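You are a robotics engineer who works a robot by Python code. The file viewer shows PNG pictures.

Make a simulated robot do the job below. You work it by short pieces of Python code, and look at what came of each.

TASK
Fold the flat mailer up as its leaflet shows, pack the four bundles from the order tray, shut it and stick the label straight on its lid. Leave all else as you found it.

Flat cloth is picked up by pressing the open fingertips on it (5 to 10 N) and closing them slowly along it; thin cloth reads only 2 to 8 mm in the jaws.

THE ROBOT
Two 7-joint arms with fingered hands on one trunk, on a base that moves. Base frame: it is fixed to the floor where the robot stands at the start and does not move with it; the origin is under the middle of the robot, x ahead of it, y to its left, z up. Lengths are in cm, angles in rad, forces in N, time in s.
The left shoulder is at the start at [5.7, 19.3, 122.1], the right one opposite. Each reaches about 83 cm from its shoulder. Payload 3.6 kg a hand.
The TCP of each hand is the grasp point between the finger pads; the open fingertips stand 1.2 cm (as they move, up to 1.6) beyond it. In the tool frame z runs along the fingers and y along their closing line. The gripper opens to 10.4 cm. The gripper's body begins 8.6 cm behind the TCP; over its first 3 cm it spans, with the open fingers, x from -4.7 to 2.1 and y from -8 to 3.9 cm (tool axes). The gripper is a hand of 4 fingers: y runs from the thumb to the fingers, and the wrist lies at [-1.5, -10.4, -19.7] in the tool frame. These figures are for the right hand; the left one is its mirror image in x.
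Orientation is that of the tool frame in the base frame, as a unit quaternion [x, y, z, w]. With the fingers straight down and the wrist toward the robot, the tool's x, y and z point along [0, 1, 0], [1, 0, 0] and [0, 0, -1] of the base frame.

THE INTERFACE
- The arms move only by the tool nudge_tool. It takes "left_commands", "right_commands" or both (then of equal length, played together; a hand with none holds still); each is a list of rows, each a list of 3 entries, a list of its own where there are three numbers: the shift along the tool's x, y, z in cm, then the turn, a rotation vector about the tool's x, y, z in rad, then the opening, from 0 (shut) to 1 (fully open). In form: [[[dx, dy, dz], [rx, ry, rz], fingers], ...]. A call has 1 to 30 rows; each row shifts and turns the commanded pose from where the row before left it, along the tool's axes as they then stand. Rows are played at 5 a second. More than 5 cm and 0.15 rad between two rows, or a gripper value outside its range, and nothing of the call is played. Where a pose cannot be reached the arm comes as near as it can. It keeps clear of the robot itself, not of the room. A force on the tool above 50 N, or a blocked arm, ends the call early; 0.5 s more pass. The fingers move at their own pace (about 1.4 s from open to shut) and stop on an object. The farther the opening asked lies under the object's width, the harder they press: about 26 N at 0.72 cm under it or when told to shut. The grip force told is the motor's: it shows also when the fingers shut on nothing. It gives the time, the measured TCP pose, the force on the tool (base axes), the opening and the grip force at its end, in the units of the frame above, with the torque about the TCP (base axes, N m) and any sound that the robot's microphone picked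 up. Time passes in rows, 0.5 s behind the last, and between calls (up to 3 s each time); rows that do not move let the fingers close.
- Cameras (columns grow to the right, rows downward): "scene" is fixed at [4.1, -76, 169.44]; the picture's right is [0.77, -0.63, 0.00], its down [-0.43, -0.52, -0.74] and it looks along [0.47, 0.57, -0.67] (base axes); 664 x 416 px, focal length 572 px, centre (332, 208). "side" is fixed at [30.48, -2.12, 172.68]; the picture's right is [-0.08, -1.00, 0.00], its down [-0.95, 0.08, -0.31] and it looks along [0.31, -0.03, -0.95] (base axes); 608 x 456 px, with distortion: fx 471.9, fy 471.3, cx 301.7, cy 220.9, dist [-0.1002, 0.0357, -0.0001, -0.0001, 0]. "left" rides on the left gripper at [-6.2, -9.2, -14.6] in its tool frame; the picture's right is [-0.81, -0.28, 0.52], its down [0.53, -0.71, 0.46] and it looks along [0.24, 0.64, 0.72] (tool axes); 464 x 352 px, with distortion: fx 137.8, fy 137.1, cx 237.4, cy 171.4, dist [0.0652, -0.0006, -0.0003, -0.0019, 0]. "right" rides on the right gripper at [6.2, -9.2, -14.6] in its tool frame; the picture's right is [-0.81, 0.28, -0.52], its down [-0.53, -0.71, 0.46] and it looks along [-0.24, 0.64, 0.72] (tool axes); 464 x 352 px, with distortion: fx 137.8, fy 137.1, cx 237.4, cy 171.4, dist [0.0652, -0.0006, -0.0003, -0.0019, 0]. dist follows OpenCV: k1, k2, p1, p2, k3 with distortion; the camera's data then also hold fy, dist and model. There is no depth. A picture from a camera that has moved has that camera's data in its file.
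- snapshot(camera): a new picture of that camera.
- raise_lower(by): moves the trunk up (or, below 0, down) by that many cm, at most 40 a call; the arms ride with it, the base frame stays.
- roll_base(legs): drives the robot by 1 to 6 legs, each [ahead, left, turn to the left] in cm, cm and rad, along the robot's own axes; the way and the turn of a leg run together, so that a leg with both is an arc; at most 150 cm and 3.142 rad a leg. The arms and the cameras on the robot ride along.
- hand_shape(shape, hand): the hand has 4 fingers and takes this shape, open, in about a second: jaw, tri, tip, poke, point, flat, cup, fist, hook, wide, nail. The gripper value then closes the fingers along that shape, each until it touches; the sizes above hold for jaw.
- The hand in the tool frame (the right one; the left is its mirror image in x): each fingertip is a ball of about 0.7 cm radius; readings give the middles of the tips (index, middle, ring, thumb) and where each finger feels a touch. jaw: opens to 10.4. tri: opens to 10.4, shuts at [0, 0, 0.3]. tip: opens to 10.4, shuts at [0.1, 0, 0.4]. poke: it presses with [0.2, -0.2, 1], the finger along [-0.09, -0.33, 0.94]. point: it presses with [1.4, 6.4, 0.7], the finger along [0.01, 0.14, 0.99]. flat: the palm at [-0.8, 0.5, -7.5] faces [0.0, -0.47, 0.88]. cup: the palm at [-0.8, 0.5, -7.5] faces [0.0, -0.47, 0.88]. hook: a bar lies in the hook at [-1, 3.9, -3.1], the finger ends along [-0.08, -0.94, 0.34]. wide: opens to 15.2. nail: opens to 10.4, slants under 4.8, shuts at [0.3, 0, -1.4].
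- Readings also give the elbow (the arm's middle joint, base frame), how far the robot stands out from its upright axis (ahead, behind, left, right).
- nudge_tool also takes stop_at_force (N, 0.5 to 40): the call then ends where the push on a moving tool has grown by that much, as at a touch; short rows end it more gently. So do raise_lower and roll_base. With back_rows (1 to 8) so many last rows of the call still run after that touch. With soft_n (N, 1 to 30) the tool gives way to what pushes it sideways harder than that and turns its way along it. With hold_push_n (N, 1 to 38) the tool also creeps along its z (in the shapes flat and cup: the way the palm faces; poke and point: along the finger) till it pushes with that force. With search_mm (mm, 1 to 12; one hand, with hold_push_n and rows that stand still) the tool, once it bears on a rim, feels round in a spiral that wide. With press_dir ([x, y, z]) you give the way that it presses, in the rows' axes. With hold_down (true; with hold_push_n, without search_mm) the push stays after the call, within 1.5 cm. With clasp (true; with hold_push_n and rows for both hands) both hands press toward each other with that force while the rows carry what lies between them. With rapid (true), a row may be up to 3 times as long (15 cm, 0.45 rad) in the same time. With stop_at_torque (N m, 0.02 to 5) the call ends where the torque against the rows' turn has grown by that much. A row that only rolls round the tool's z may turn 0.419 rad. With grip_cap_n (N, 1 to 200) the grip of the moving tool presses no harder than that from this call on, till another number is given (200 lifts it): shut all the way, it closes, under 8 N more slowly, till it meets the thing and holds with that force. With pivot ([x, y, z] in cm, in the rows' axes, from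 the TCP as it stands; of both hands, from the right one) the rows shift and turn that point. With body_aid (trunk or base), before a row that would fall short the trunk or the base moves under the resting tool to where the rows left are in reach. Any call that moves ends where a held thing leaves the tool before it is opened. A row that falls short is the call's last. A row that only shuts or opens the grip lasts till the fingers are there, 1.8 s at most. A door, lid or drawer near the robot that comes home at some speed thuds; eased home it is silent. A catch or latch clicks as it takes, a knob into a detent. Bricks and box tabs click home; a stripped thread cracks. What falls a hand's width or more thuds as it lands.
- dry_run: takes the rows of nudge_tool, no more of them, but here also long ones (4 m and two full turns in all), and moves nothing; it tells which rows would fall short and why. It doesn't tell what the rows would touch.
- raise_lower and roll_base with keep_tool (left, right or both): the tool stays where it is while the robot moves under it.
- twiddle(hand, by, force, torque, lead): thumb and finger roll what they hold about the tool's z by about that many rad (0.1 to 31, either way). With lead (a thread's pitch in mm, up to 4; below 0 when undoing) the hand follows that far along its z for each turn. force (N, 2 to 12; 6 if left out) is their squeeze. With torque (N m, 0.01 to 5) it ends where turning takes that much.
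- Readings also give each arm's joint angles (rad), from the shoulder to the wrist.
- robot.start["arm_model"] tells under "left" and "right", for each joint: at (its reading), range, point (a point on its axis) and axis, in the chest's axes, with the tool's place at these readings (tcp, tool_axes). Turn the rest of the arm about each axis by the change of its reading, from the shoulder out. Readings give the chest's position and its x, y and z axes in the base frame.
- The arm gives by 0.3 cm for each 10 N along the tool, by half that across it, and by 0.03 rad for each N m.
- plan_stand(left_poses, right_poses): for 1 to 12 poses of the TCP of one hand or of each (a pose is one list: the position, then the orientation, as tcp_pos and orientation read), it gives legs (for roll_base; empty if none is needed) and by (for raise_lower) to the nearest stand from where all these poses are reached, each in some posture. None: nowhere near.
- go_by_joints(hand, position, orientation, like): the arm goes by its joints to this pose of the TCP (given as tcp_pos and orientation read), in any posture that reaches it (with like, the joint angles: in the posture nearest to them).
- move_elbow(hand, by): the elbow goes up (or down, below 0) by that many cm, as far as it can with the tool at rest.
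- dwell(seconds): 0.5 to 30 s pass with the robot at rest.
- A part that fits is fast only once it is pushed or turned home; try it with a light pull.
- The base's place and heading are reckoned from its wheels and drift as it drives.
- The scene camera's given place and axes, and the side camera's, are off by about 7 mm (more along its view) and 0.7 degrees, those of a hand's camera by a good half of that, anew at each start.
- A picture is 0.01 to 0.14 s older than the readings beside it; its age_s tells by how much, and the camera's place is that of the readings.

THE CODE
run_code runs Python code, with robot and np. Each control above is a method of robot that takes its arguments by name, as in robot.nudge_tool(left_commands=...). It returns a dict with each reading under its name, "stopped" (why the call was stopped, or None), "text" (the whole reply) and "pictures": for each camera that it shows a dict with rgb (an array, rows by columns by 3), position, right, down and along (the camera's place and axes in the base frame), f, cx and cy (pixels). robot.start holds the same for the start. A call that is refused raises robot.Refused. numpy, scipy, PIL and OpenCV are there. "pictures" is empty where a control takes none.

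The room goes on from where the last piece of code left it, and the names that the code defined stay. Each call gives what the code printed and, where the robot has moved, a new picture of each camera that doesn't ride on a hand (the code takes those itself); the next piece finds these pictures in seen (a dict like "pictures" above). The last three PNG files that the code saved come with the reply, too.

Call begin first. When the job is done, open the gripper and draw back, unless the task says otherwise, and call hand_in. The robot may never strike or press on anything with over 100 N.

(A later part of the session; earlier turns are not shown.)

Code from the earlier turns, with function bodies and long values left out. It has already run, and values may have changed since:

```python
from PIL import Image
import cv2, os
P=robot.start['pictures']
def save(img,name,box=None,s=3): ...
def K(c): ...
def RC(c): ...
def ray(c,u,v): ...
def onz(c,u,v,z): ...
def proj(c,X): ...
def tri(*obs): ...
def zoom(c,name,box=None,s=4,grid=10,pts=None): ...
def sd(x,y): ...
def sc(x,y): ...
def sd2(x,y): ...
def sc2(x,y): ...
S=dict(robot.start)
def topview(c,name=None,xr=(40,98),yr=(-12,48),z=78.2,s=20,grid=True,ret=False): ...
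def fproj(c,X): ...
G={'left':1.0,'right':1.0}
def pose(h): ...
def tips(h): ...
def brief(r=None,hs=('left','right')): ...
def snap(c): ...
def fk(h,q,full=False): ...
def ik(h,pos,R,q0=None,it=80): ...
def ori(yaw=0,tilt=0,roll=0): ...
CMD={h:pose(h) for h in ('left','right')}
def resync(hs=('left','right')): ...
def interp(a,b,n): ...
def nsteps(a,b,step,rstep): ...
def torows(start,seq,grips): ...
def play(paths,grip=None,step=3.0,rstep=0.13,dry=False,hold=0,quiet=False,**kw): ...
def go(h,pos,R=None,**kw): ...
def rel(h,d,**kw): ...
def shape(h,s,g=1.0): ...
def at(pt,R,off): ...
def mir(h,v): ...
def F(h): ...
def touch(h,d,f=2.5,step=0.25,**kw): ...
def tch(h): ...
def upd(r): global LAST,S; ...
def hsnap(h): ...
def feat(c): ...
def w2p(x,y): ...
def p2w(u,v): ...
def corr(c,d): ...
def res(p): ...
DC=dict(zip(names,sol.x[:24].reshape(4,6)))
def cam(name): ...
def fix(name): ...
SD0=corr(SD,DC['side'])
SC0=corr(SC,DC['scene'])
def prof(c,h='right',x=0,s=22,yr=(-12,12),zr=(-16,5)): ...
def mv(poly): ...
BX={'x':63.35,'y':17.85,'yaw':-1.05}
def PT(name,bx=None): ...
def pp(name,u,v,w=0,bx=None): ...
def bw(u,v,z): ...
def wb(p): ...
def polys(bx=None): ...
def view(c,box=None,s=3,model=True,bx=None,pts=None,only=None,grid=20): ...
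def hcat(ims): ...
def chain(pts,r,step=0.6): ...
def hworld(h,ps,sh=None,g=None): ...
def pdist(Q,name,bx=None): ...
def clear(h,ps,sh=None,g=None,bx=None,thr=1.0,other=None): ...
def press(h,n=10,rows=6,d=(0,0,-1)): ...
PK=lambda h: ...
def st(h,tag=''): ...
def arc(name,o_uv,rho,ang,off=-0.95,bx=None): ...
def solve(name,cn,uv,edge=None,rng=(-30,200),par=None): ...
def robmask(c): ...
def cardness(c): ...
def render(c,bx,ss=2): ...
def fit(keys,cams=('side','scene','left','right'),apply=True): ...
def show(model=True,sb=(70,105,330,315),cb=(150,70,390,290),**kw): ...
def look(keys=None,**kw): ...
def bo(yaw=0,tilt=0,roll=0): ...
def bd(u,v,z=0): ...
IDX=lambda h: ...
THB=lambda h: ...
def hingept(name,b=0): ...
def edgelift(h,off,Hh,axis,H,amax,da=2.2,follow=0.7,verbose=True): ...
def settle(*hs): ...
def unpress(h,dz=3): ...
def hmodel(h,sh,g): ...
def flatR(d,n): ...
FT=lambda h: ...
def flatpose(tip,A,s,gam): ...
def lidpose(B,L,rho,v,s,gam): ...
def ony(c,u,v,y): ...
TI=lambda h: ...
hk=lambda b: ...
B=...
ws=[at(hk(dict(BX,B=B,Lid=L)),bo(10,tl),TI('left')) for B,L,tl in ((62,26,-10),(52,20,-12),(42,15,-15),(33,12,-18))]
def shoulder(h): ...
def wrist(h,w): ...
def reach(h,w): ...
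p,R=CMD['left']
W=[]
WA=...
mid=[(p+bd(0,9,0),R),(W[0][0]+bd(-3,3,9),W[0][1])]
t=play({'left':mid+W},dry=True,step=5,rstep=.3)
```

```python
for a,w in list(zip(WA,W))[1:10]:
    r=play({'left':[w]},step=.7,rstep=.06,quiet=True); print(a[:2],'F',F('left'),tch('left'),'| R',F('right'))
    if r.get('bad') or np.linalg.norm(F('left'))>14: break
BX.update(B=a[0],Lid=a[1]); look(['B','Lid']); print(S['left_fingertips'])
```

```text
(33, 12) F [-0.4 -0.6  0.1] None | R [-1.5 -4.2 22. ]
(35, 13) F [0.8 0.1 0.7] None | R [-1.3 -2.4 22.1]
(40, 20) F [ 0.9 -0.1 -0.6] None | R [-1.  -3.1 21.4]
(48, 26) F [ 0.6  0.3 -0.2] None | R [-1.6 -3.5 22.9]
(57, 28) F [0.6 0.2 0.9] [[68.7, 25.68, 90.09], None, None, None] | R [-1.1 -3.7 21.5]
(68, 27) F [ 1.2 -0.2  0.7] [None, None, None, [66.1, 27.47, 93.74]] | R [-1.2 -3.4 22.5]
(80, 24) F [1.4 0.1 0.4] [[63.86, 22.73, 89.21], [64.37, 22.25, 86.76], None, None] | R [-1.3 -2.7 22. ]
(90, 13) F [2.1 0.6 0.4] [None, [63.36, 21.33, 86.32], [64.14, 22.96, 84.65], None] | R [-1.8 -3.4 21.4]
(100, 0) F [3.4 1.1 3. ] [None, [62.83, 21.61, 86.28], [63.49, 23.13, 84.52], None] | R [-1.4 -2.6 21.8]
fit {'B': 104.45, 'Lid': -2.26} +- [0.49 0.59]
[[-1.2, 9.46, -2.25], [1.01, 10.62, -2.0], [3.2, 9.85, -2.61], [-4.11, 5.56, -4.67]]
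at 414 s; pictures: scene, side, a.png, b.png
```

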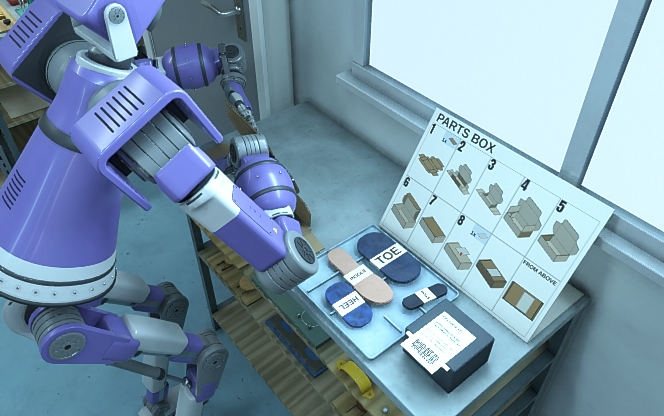

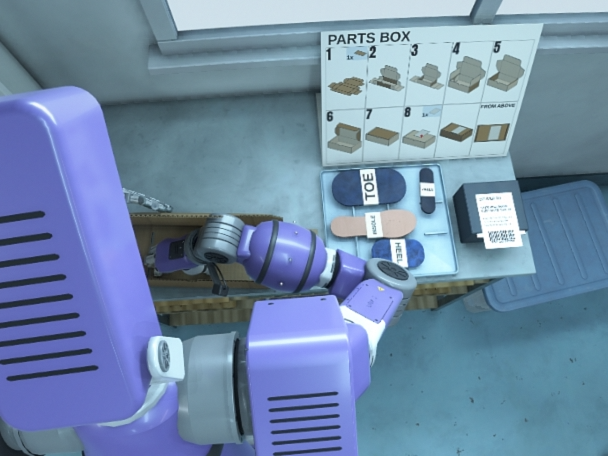

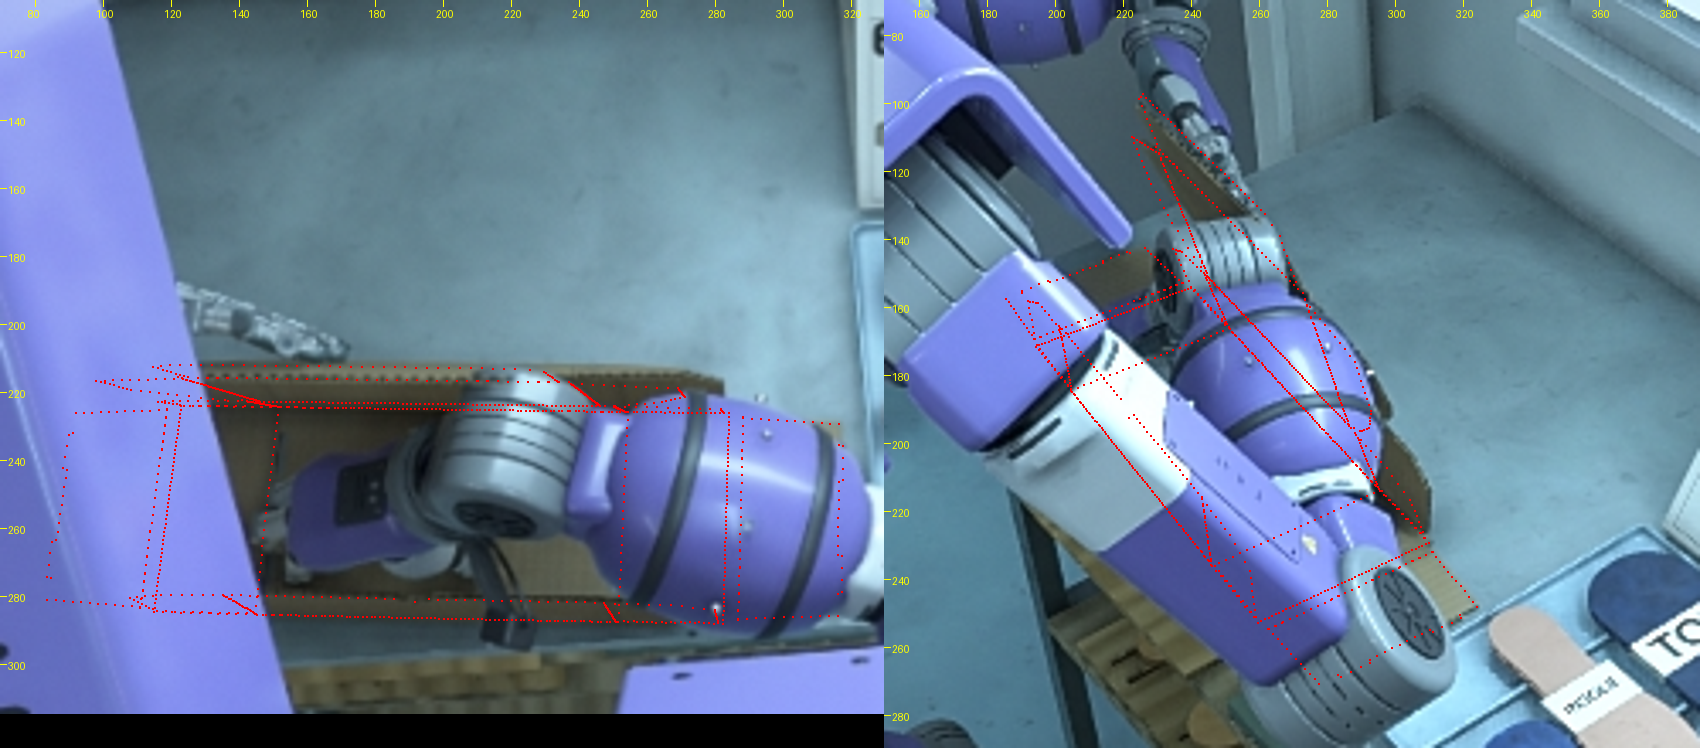

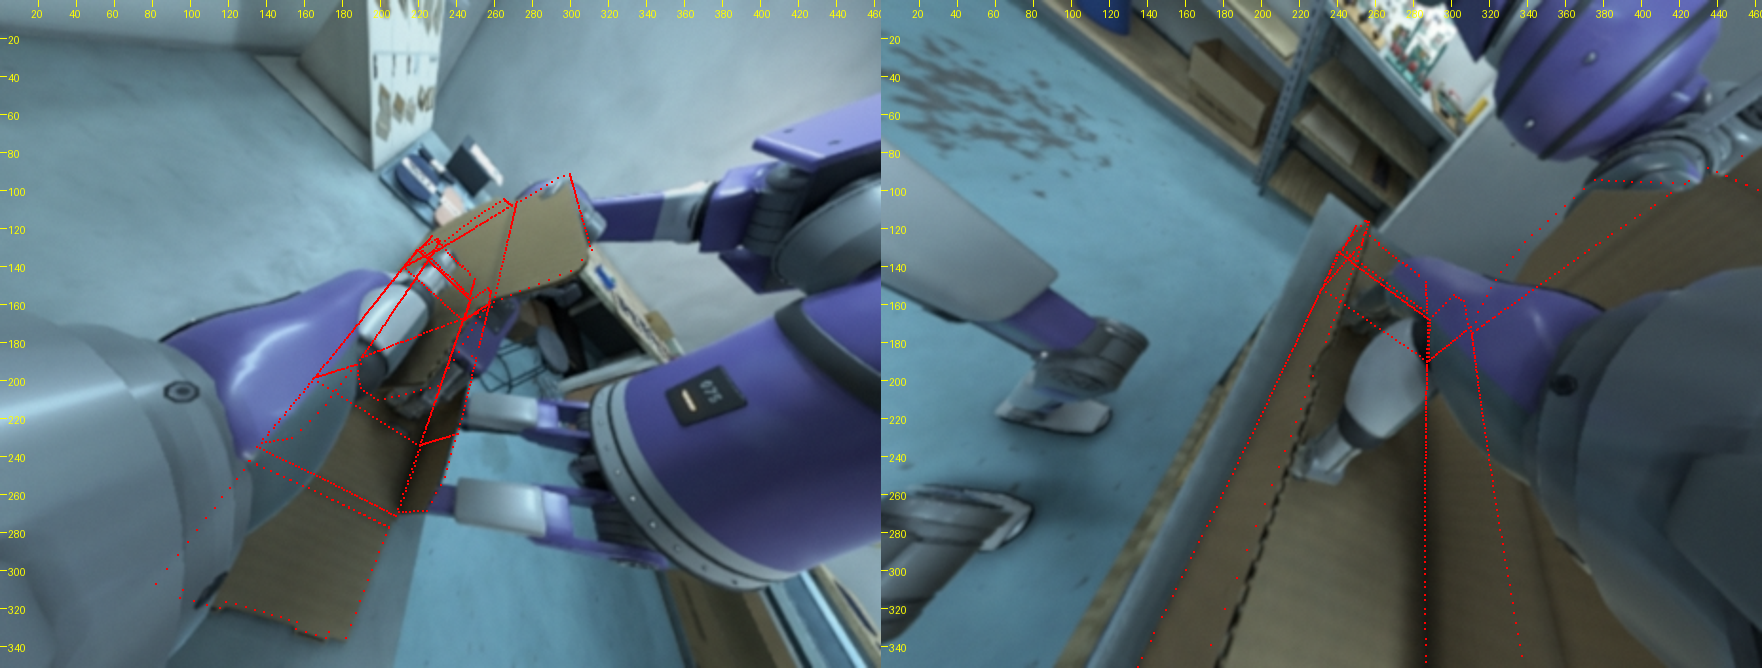

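```python
BX.update(B=82,Lid=26); fit(['B','Lid'],cams=('scene','left'))
r=play({'left':[W[10]]},step=.4,rstep=.06,quiet=True); print('F',F('left'),tch('left'),'| R',F('right'))
BX.update(B=95,Lid=10)
look(); fit(['B','Lid'],cams=('scene','left')); show()
```

```text
fit {'B': 87.74, 'Lid': 18.31} +- [3.2  9.89]
F [5.1 1.3 4. ] [[61.49, 21.68, 88.3], [62.2, 21.28, 85.93], [62.96, 22.97, 84.23], None] | R [-0.5 -2.4 20.5]
fit {'B': 98.42, 'Lid': 0.0} +- [2.93 6.1 ]
at 419 s; pictures: scene, side, a.png, b.png
```

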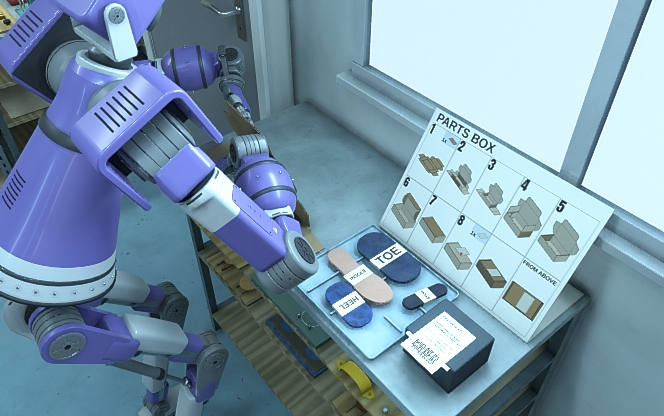

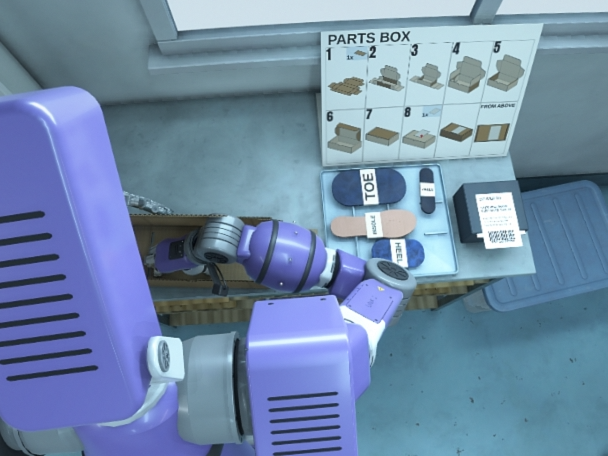

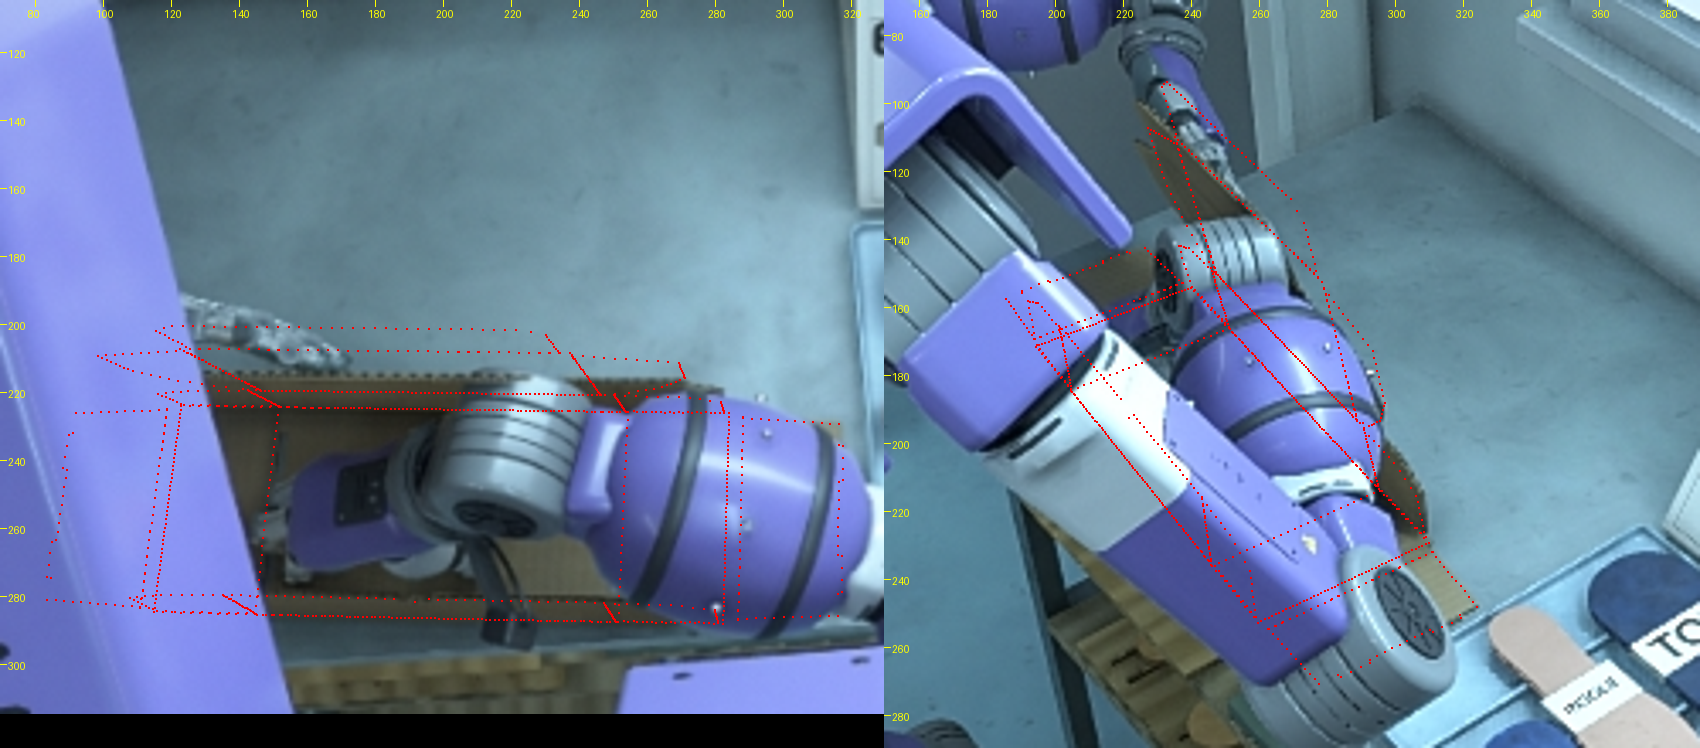

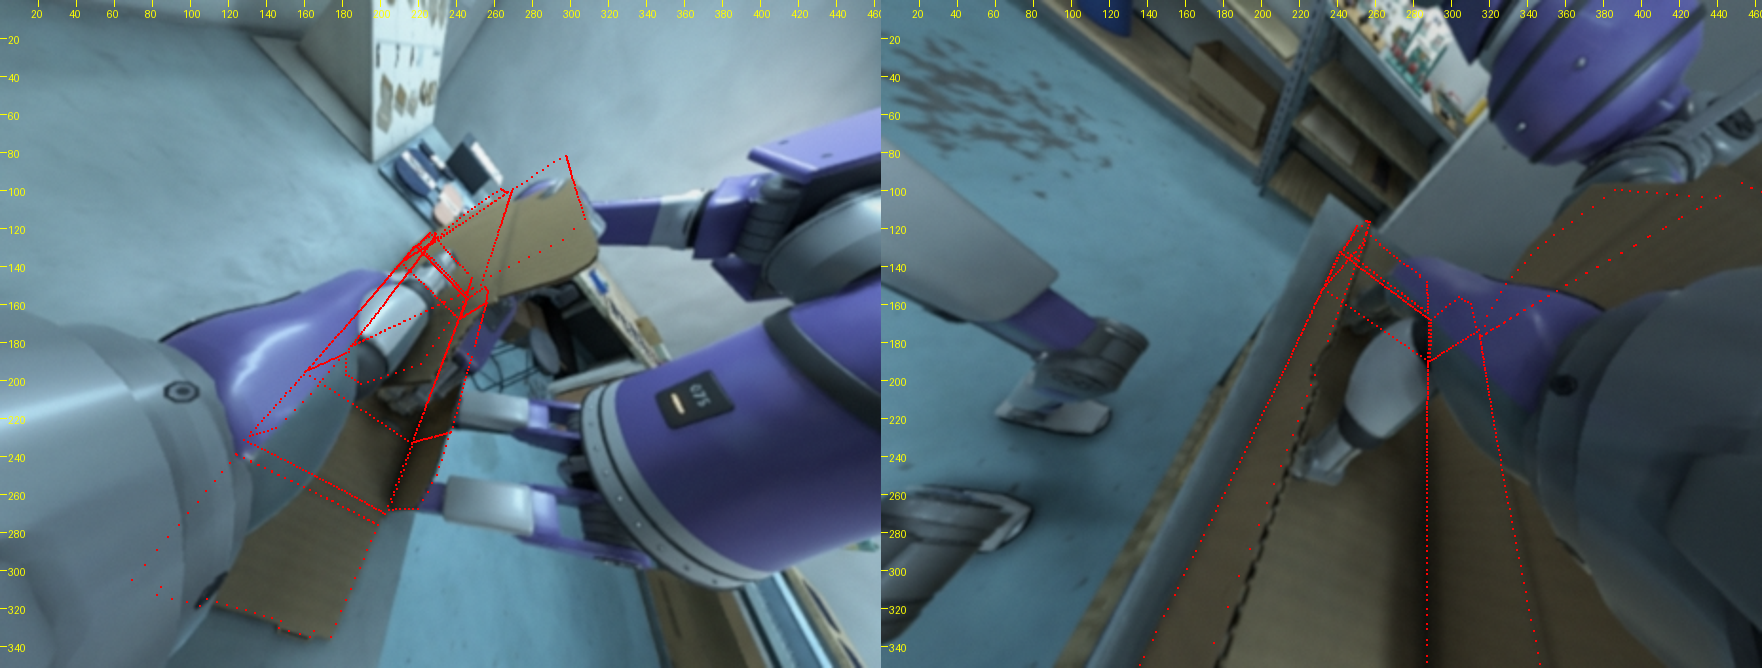

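```python
def estB():
    T=[wb(np.array(t)) for t in tch('left')[:3] if t is not None]; T=np.array(T)[:,[0,2]]; c=T.mean(0)-[.15,0]
    best=[]
    for B in np.arange(80,150,.5):
        hp=np.array([6.65+6.3*np.cos(np.radians(B)),.15+6.3*np.sin(np.radians(B))]); d=np.array([2.2,20.])-hp; d/=np.linalg.norm(d)
        best.append((abs(np.cross(d,c-hp)),B,np.degrees(np.arctan2(d[1],d[0]))))
    _,B,A=min(best); return B,A-B,T
print(pose('left')[0],CMD['left'][0],S['left_fingertips'],estB())
_play=play
def pushrel(h,d,**kw):
    tg=(CMD[h][0]+d,CMD[h][1]); n=max(1,int(np.ceil(np.linalg.norm(d)/kw.pop('step',.3))))
    r=upd(robot.nudge_tool(**{h+'_commands':torows(CMD[h],interp(CMD[h],tg,n),[G[h]]*n)},**kw)); CMD[h]=tg
    if r['stopped']: print('STOP',r['stopped']); resync([h])
    return r
for i in range(6):
    r=pushrel('left',bd(-.6,0,-.08)); B,L,T=estB(); print(i,'F',F('left'),'B',B,'Lid',round(L,1),T.round(1).tolist(),'| R',F('right'),pose('right')[0])
    if r['stopped'] or np.linalg.norm(F('left'))>17 or B>112: break
BX.update(B=B,Lid=L); look(); print(S['left_fingertips'])
```

```text
[56.99 29.93 89.52] [56.49 30.4  89.45] [[-1.18, 9.39, -2.08], [1.07, 10.72, -2.09], [3.17, 10.01, -2.55], [-4.11, 5.56, -4.67]] (np.float64(91.5), np.float64(16.046541543805574), array([[ 4.79, 12.3 ],
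       [ 5.53,  9.93],
       [ 6.12,  8.23]]))
0 F [ 6.3 -1.9  3.5] B 101.5 Lid 1.6 [[4.1, 12.3], [4.6, 9.8], [5.2, 8.2]] | R [-1.3 -2.2 20.5] [52.88 20.76 77.25]
1 F [ 5.2 -2.5  1.1] B 109.0 Lid -9.2 [[4.1, 9.7], [4.4, 8.1]] | R [-0.7 -1.4 21.2] [52.88 20.76 77.25]
2 F [ 6.8 -1.   0.9] B 113.5 Lid -15.7 [[3.8, 9.6], [4.0, 7.9]] | R [-0.8 -2.4 21.5] [52.88 20.76 77.25]
[[-1.08, 9.69, -2.5], [1.09, 10.68, -1.97], [3.35, 9.76, -2.41], [-4.11, 5.56, -4.67]]
at 428 s; pictures: scene, side, a.png, b.png
```

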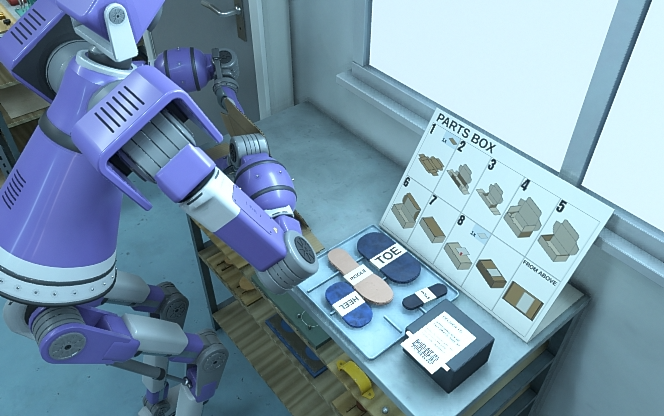

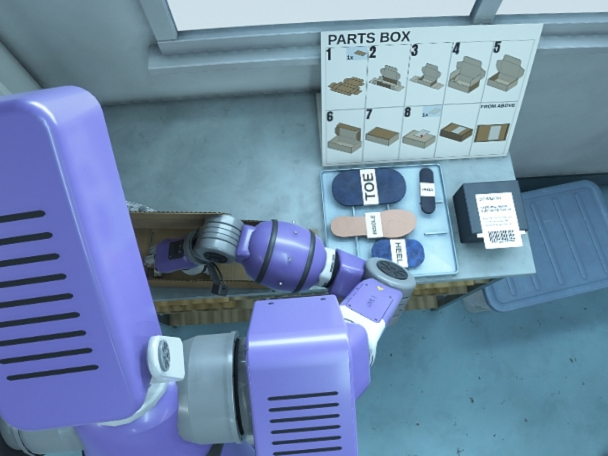

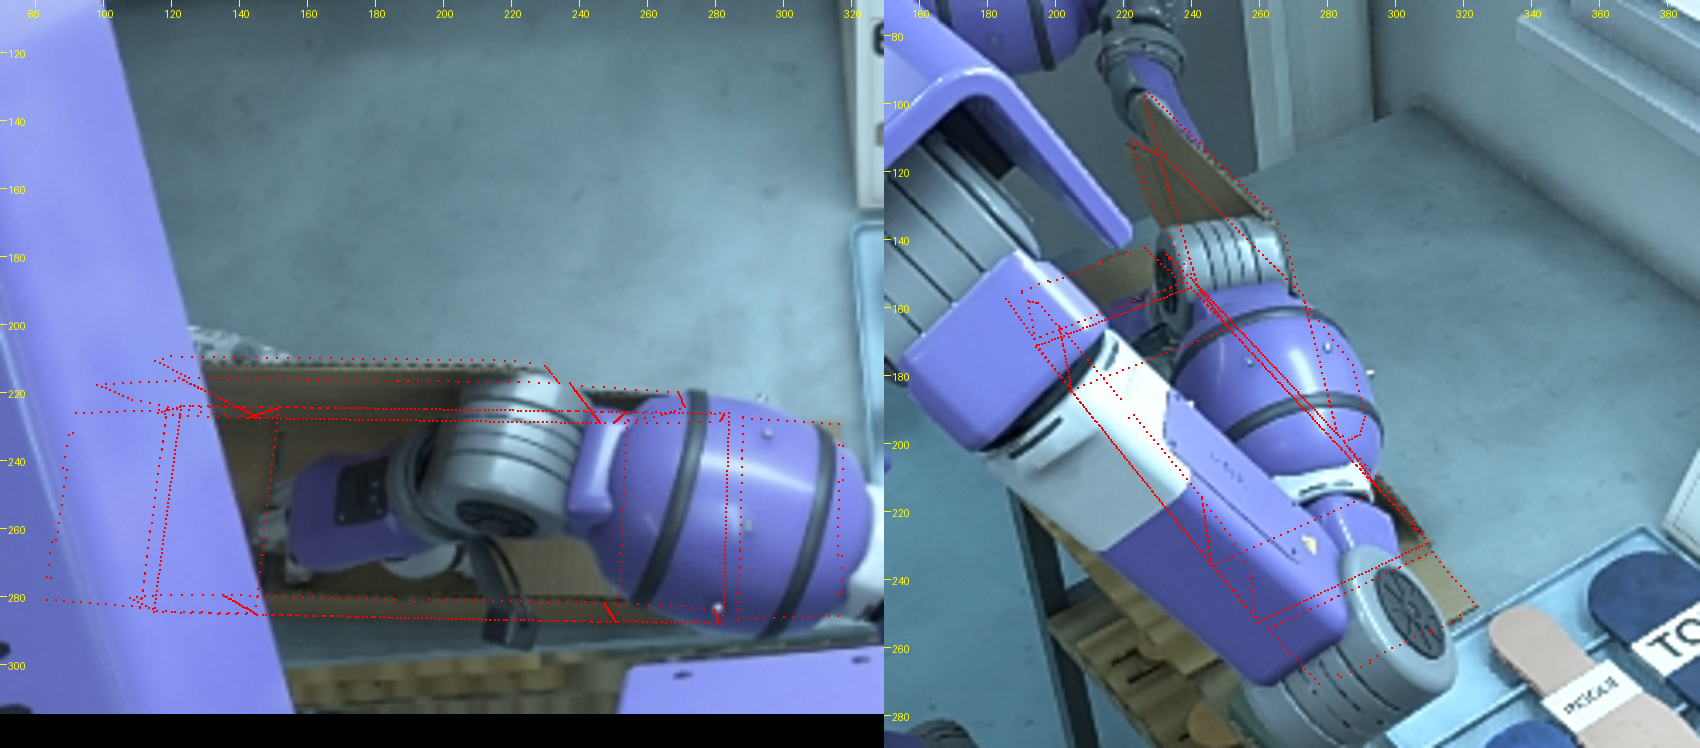

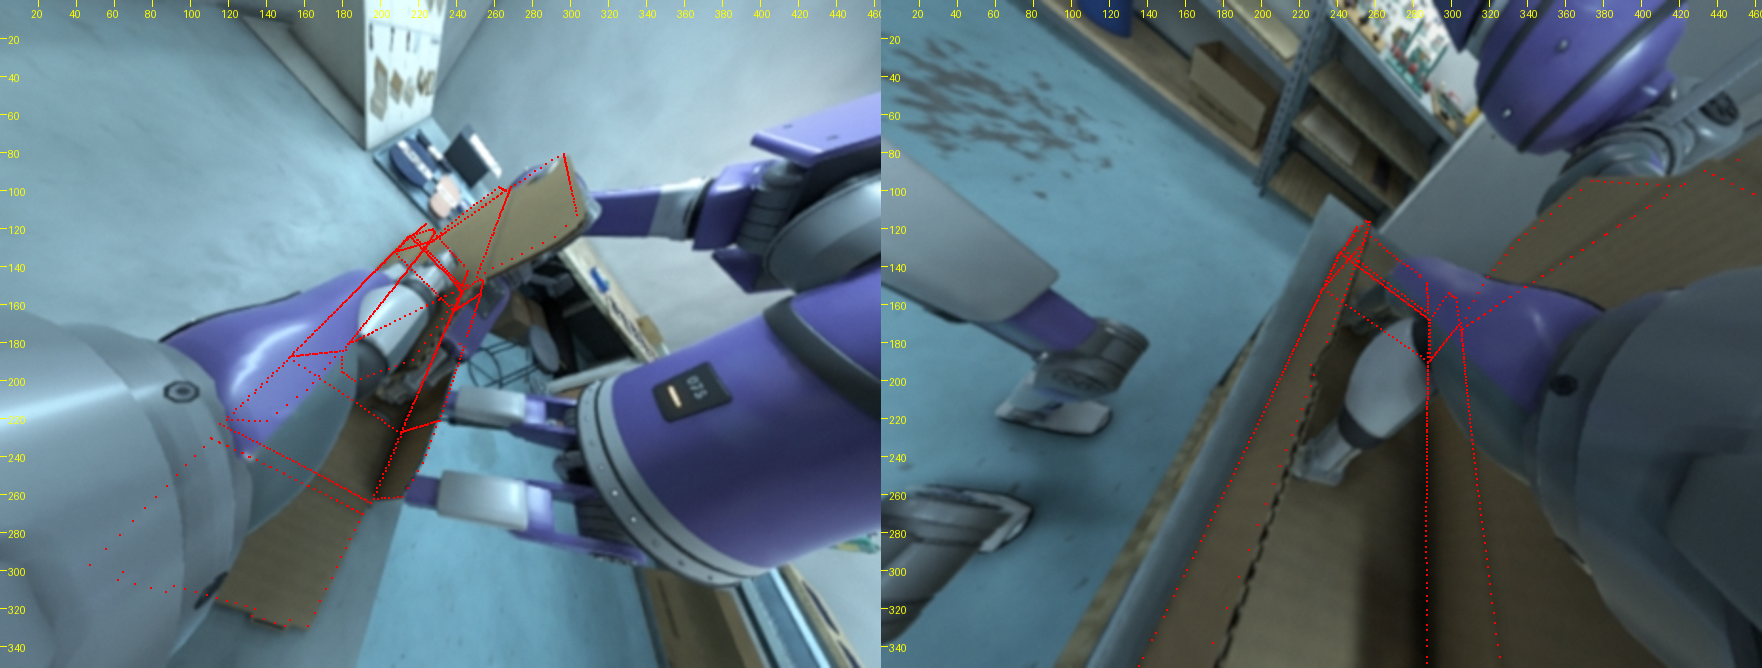

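```python
for i in range(8):
    r=pushrel('left',bd(-.4,0,-.2)); B,L,T=estB(); print(i,'F',F('left'),'B',B,'Lid',round(L,1),T.round(1).tolist(),'| R',F('right'),pose('right')[0])
    if r['stopped'] or np.linalg.norm(F('left'))>16 or B>130: break
BX.update(B=B,Lid=L); look(); os.replace('a.png','c.png')
upd(robot.dwell(seconds=4)); print(F('left'),estB())
```

```text
0 F [ 8.2 -1.7  1.2] B 119.0 Lid -23.4 [[2.9, 11.8], [3.5, 9.3], [3.6, 7.7]] | R [-1.7 -1.4 22.1] [52.86 20.77 77.26]
1 F [ 9.3 -2.   2.4] B 124.0 Lid -30.4 [[3.0, 9.1], [3.2, 7.5]] | R [-1.  -1.4 21.4] [52.83 20.88 77.33]
2 F [9.  1.4 3.1] B 125.0 Lid -31.7 [[2.7, 11.5], [3.0, 9.0], [3.2, 7.3]] | R [-0.9 -1.7 22. ] [52.89 20.87 77.32]
3 F [12.5 -1.1  2.6] B 129.5 Lid -37.8 [[2.4, 11.4], [2.7, 8.8], [2.9, 7.3]] | R [-0.8 -0.8 21.8] [52.88 20.84 77.25]
4 F [13.4 -0.2  1.7] B 137.5 Lid -48.2 [[2.1, 11.1], [2.2, 8.7], [2.4, 7.0]] | R [-3.5  0.5 20.5] [52.7  20.84 77.27]
[11.  -0.2  1.1] (np.float64(140.0), np.float64(-51.363489317955825), array([[ 2.05, 11.02],
       [ 2.18,  8.6 ]]))
at 443 s; pictures: scene, side, c.png, b.png
```

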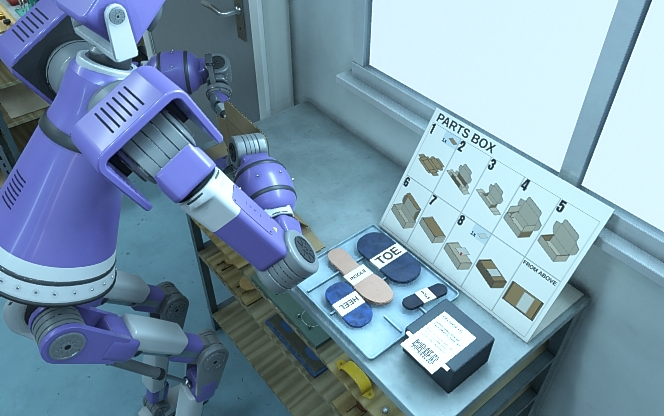

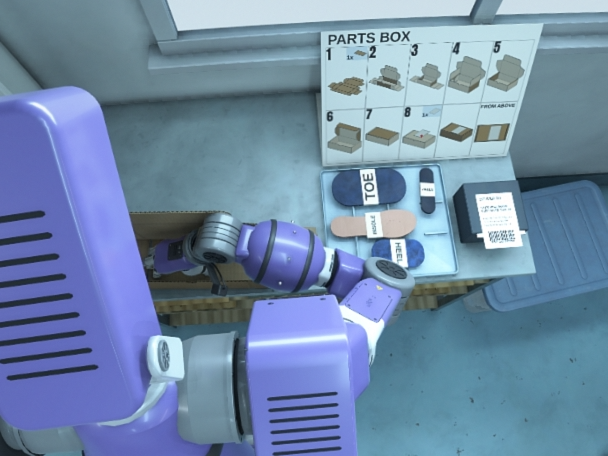

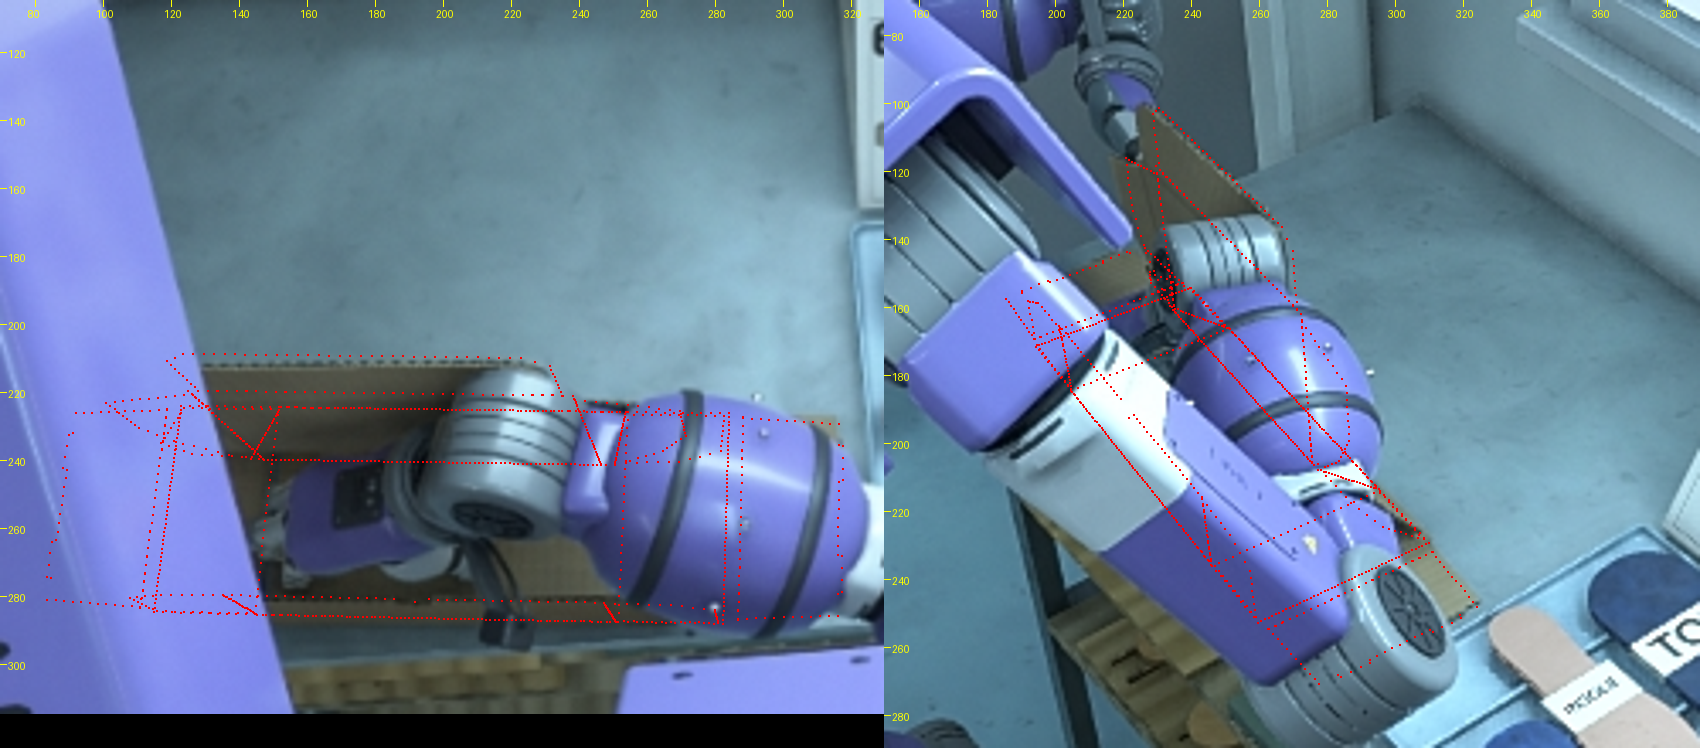

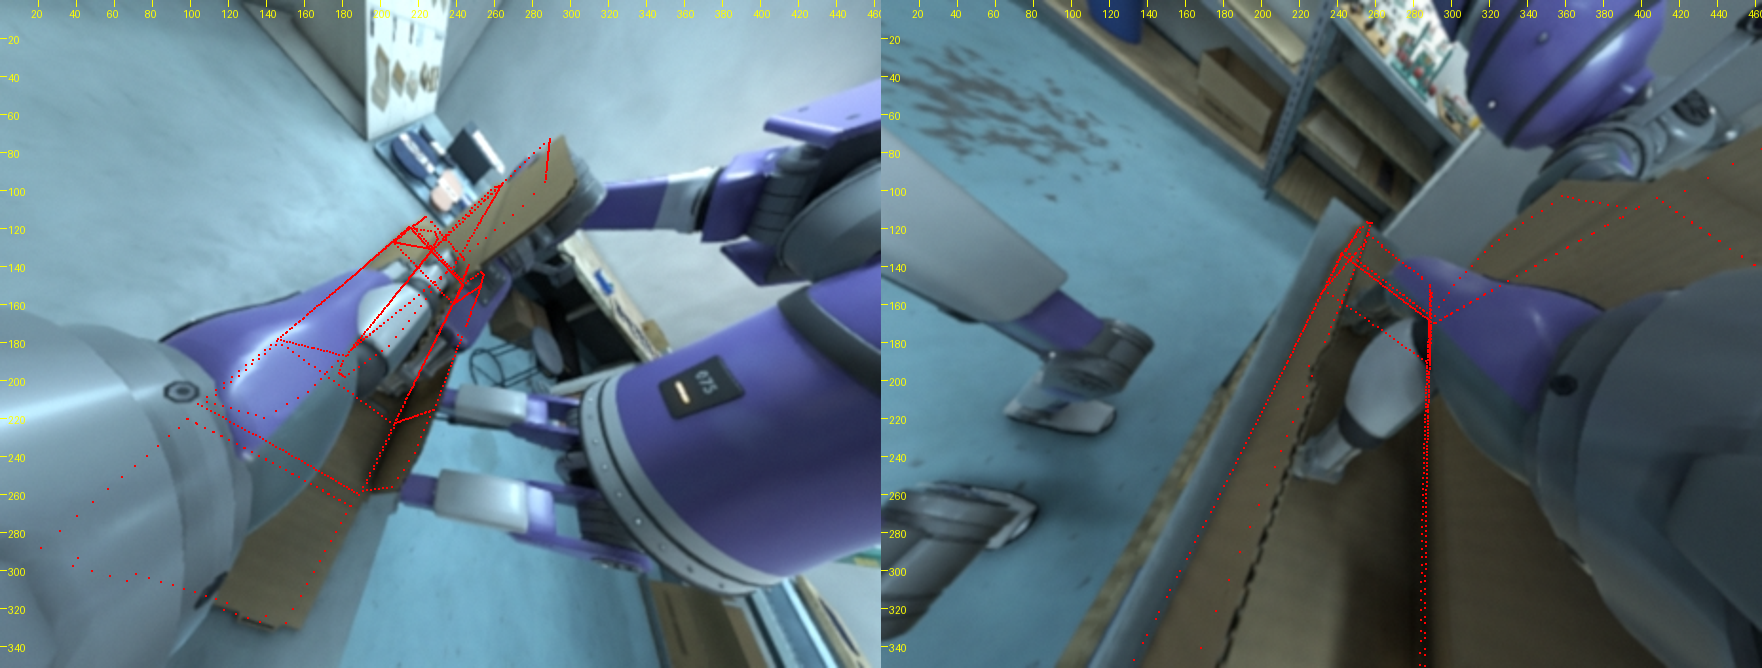

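```python
r=pushrel('left',bd(7,0,1.8),step=.5); print(F('left'),tch('left'))
resync(['left'])
r=rel('left',bd(3.5,3,1),quiet=True,step=1); print(F('left'),tch('left'))
r=play({'left':[(CMD['left'][0]+bd(-1,11,3),CMD['left'][1])]},quiet=True,step=1.5); brief(r)
unpress('right',2); rel('right',bd(2,0,6),quiet=True,step=1.5)
r=play({'left':[([58,40,94],bo(-45,-10,-20))],'right':[([58,2,90],bo(40,-15))]},quiet=True); brief(r)
BX.update(B=90,Lid=-12)
look(['x','y','yaw','B','Lid'])
```

```text
[ 0.  -0.7  0.3] None
[ 0.6 -0.2  0.8] None
L [63.52 42.91 93.65] F [-0.2  0.  -0.4] T [ 0.01 -0.01 -0.01] w 0.0 g 0.0 q [ 1.56  0.84 -1.13  0.98  2.32 -2.01 -0.28]
R [52.78 20.69 77.26] F [-4.   3.3 21.2] T [ 0.28 -0.05  0.32] w 9.12 g 0.1 q [ 0.96  0.55 -1.09  2.2   0.82 -1.2  -0.23]
  ! off right 1.28 0.02
L [57.92 39.79 93.91] F [-0.4  0.7  0.4] T [0.02 0.01 0.  ] w 0.0 g 0.1 q [ 1.44  1.44 -0.98  2.15  1.92 -1.19 -0.2 ]
R [58.2   1.99 90.4 ] F [-0.9  0.3 -0.1] T [ 0.   -0.02  0.02] w 9.59 g 0.0 q [ 1.11  0.88 -0.64  2.47  1.04 -1.74  0.56]
fit {'x': 57.05, 'y': 16.58, 'yaw': 2.24, 'B': 88.57, 'Lid': -14.49} +- [0.03 0.05 0.12 0.22 0.3 ]
at 462 s; hardest press of base, trunk or arm so far: 42 N; pictures: scene, side, a.png, b.png
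```

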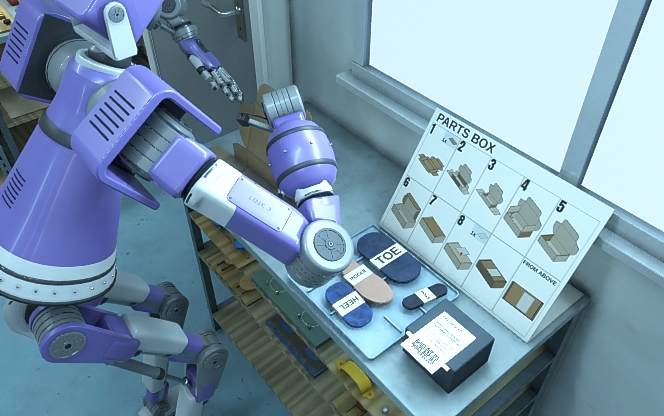

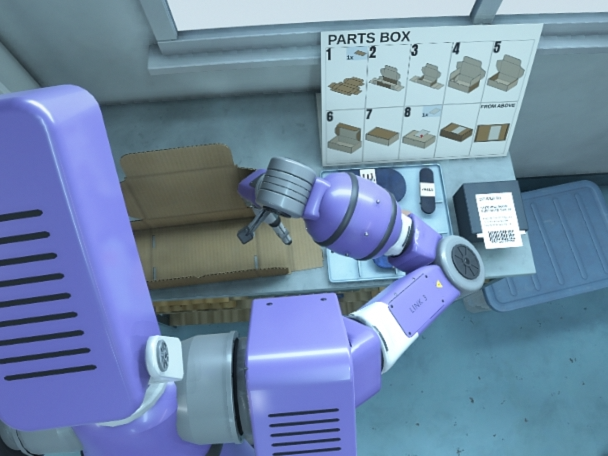

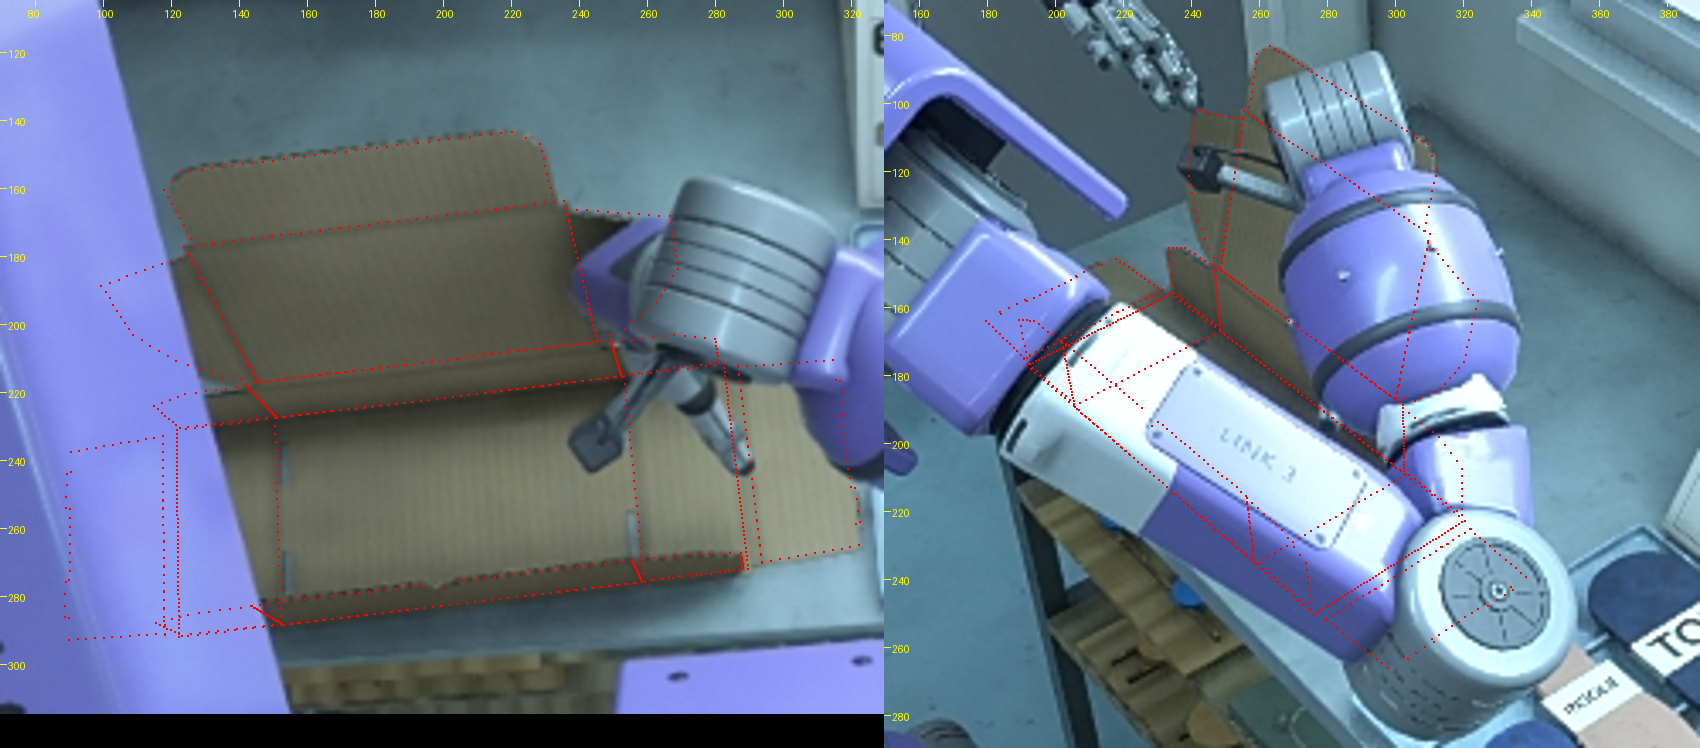

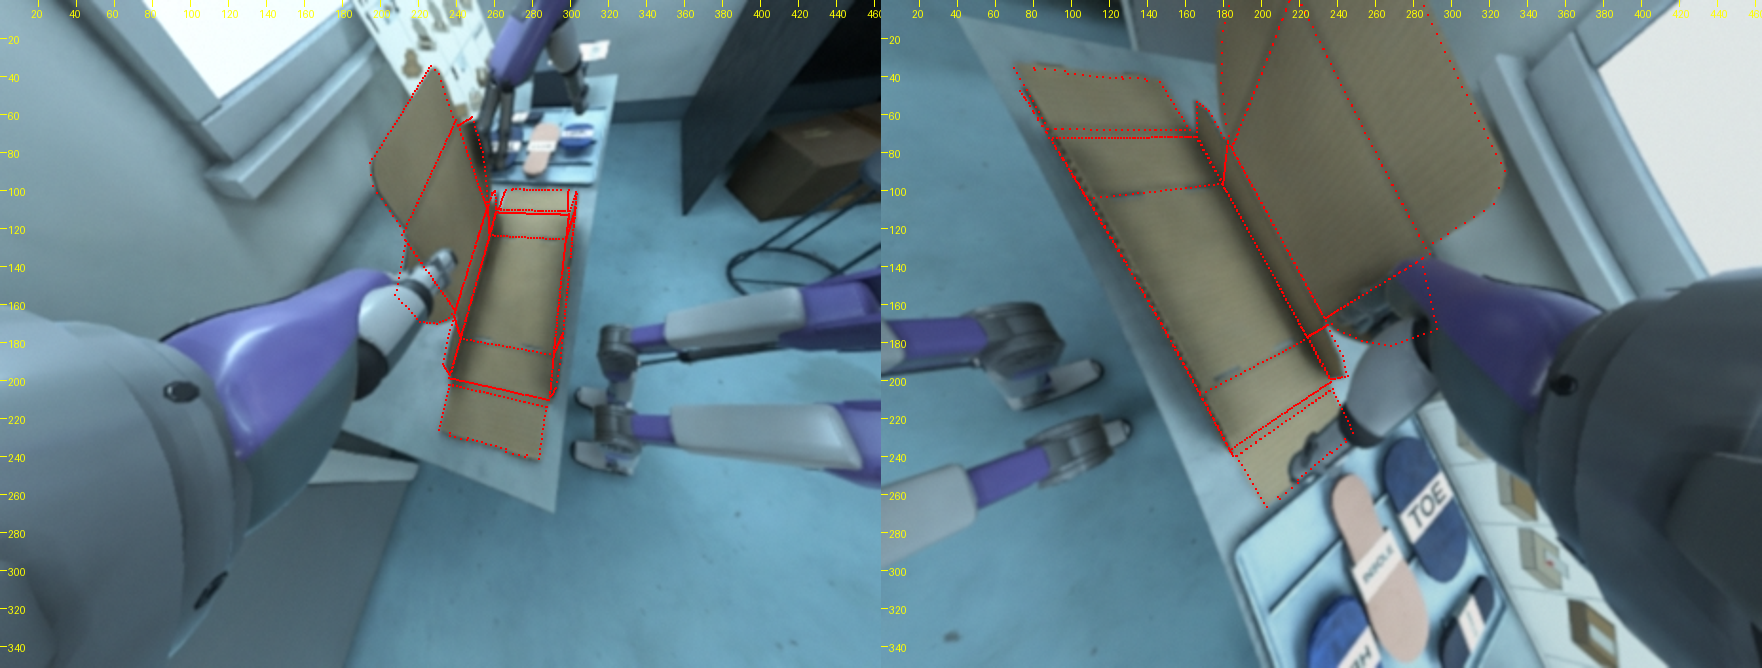

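```python
for h,q in (('left',[1.56,0.84,-1.13,0.98,2.32,-2.01,-0.28]),('left',S['left_joint angles']),('right',S['right_joint angles'])):
    p_,R_,pts,_=fk(h,q,True); print(h,'elbow',pts[3],'wrist',pts[5],pts[6],'cam',p_+R_@mir(h,[6.4,-9.8,-15.3]))
l0=corr(P['left'],DC['left']); l0=dict(l0)
print('handle root',tri((SC0,239.5,12),(l0,195/1.7,205/1.7)))
Image.fromarray(hcat([view(SC0,(190,0,300,70),6,False),view(fix('scene'),(190,0,300,70),6,False)])).save('a.png')
Image.fromarray(view(l0,(60,80,200,180),8,False)).save('b.png')
d=np.abs(fix('side')['rgb'].astype(int)-SD0['rgb'].astype(int)).sum(2)
Image.fromarray(hcat([view(fix('side'),(300,10,560,300),3,False),view(SD0,(300,10,560,300),3,False)])).save('c.png')
```

```text
left elbow [ 50.63  57.54 105.6 ] wrist [ 79.1   57.71 100.4 ] [76.03 53.64 98.31] cam [ 74.    53.18 106.39]
left elbow [ 36.45  66.73 113.18] wrist [ 60.53  50.67 113.19] [ 60.77  47.65 108.58] cam [ 53.49  45.11 111.77]
right elbow [ 43.84 -25.43  99.72] wrist [ 55.06  -1.83 112.17] [ 56.75  -0.71 107.06] cam [ 50.17   4.37 107.68]
handle root (array([ 85.29,  61.45, 101.49]), [0.67, 0.67])
at 462 s; hardest press of base, trunk or arm so far: 42 N; pictures: a.png, b.png, c.png
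```

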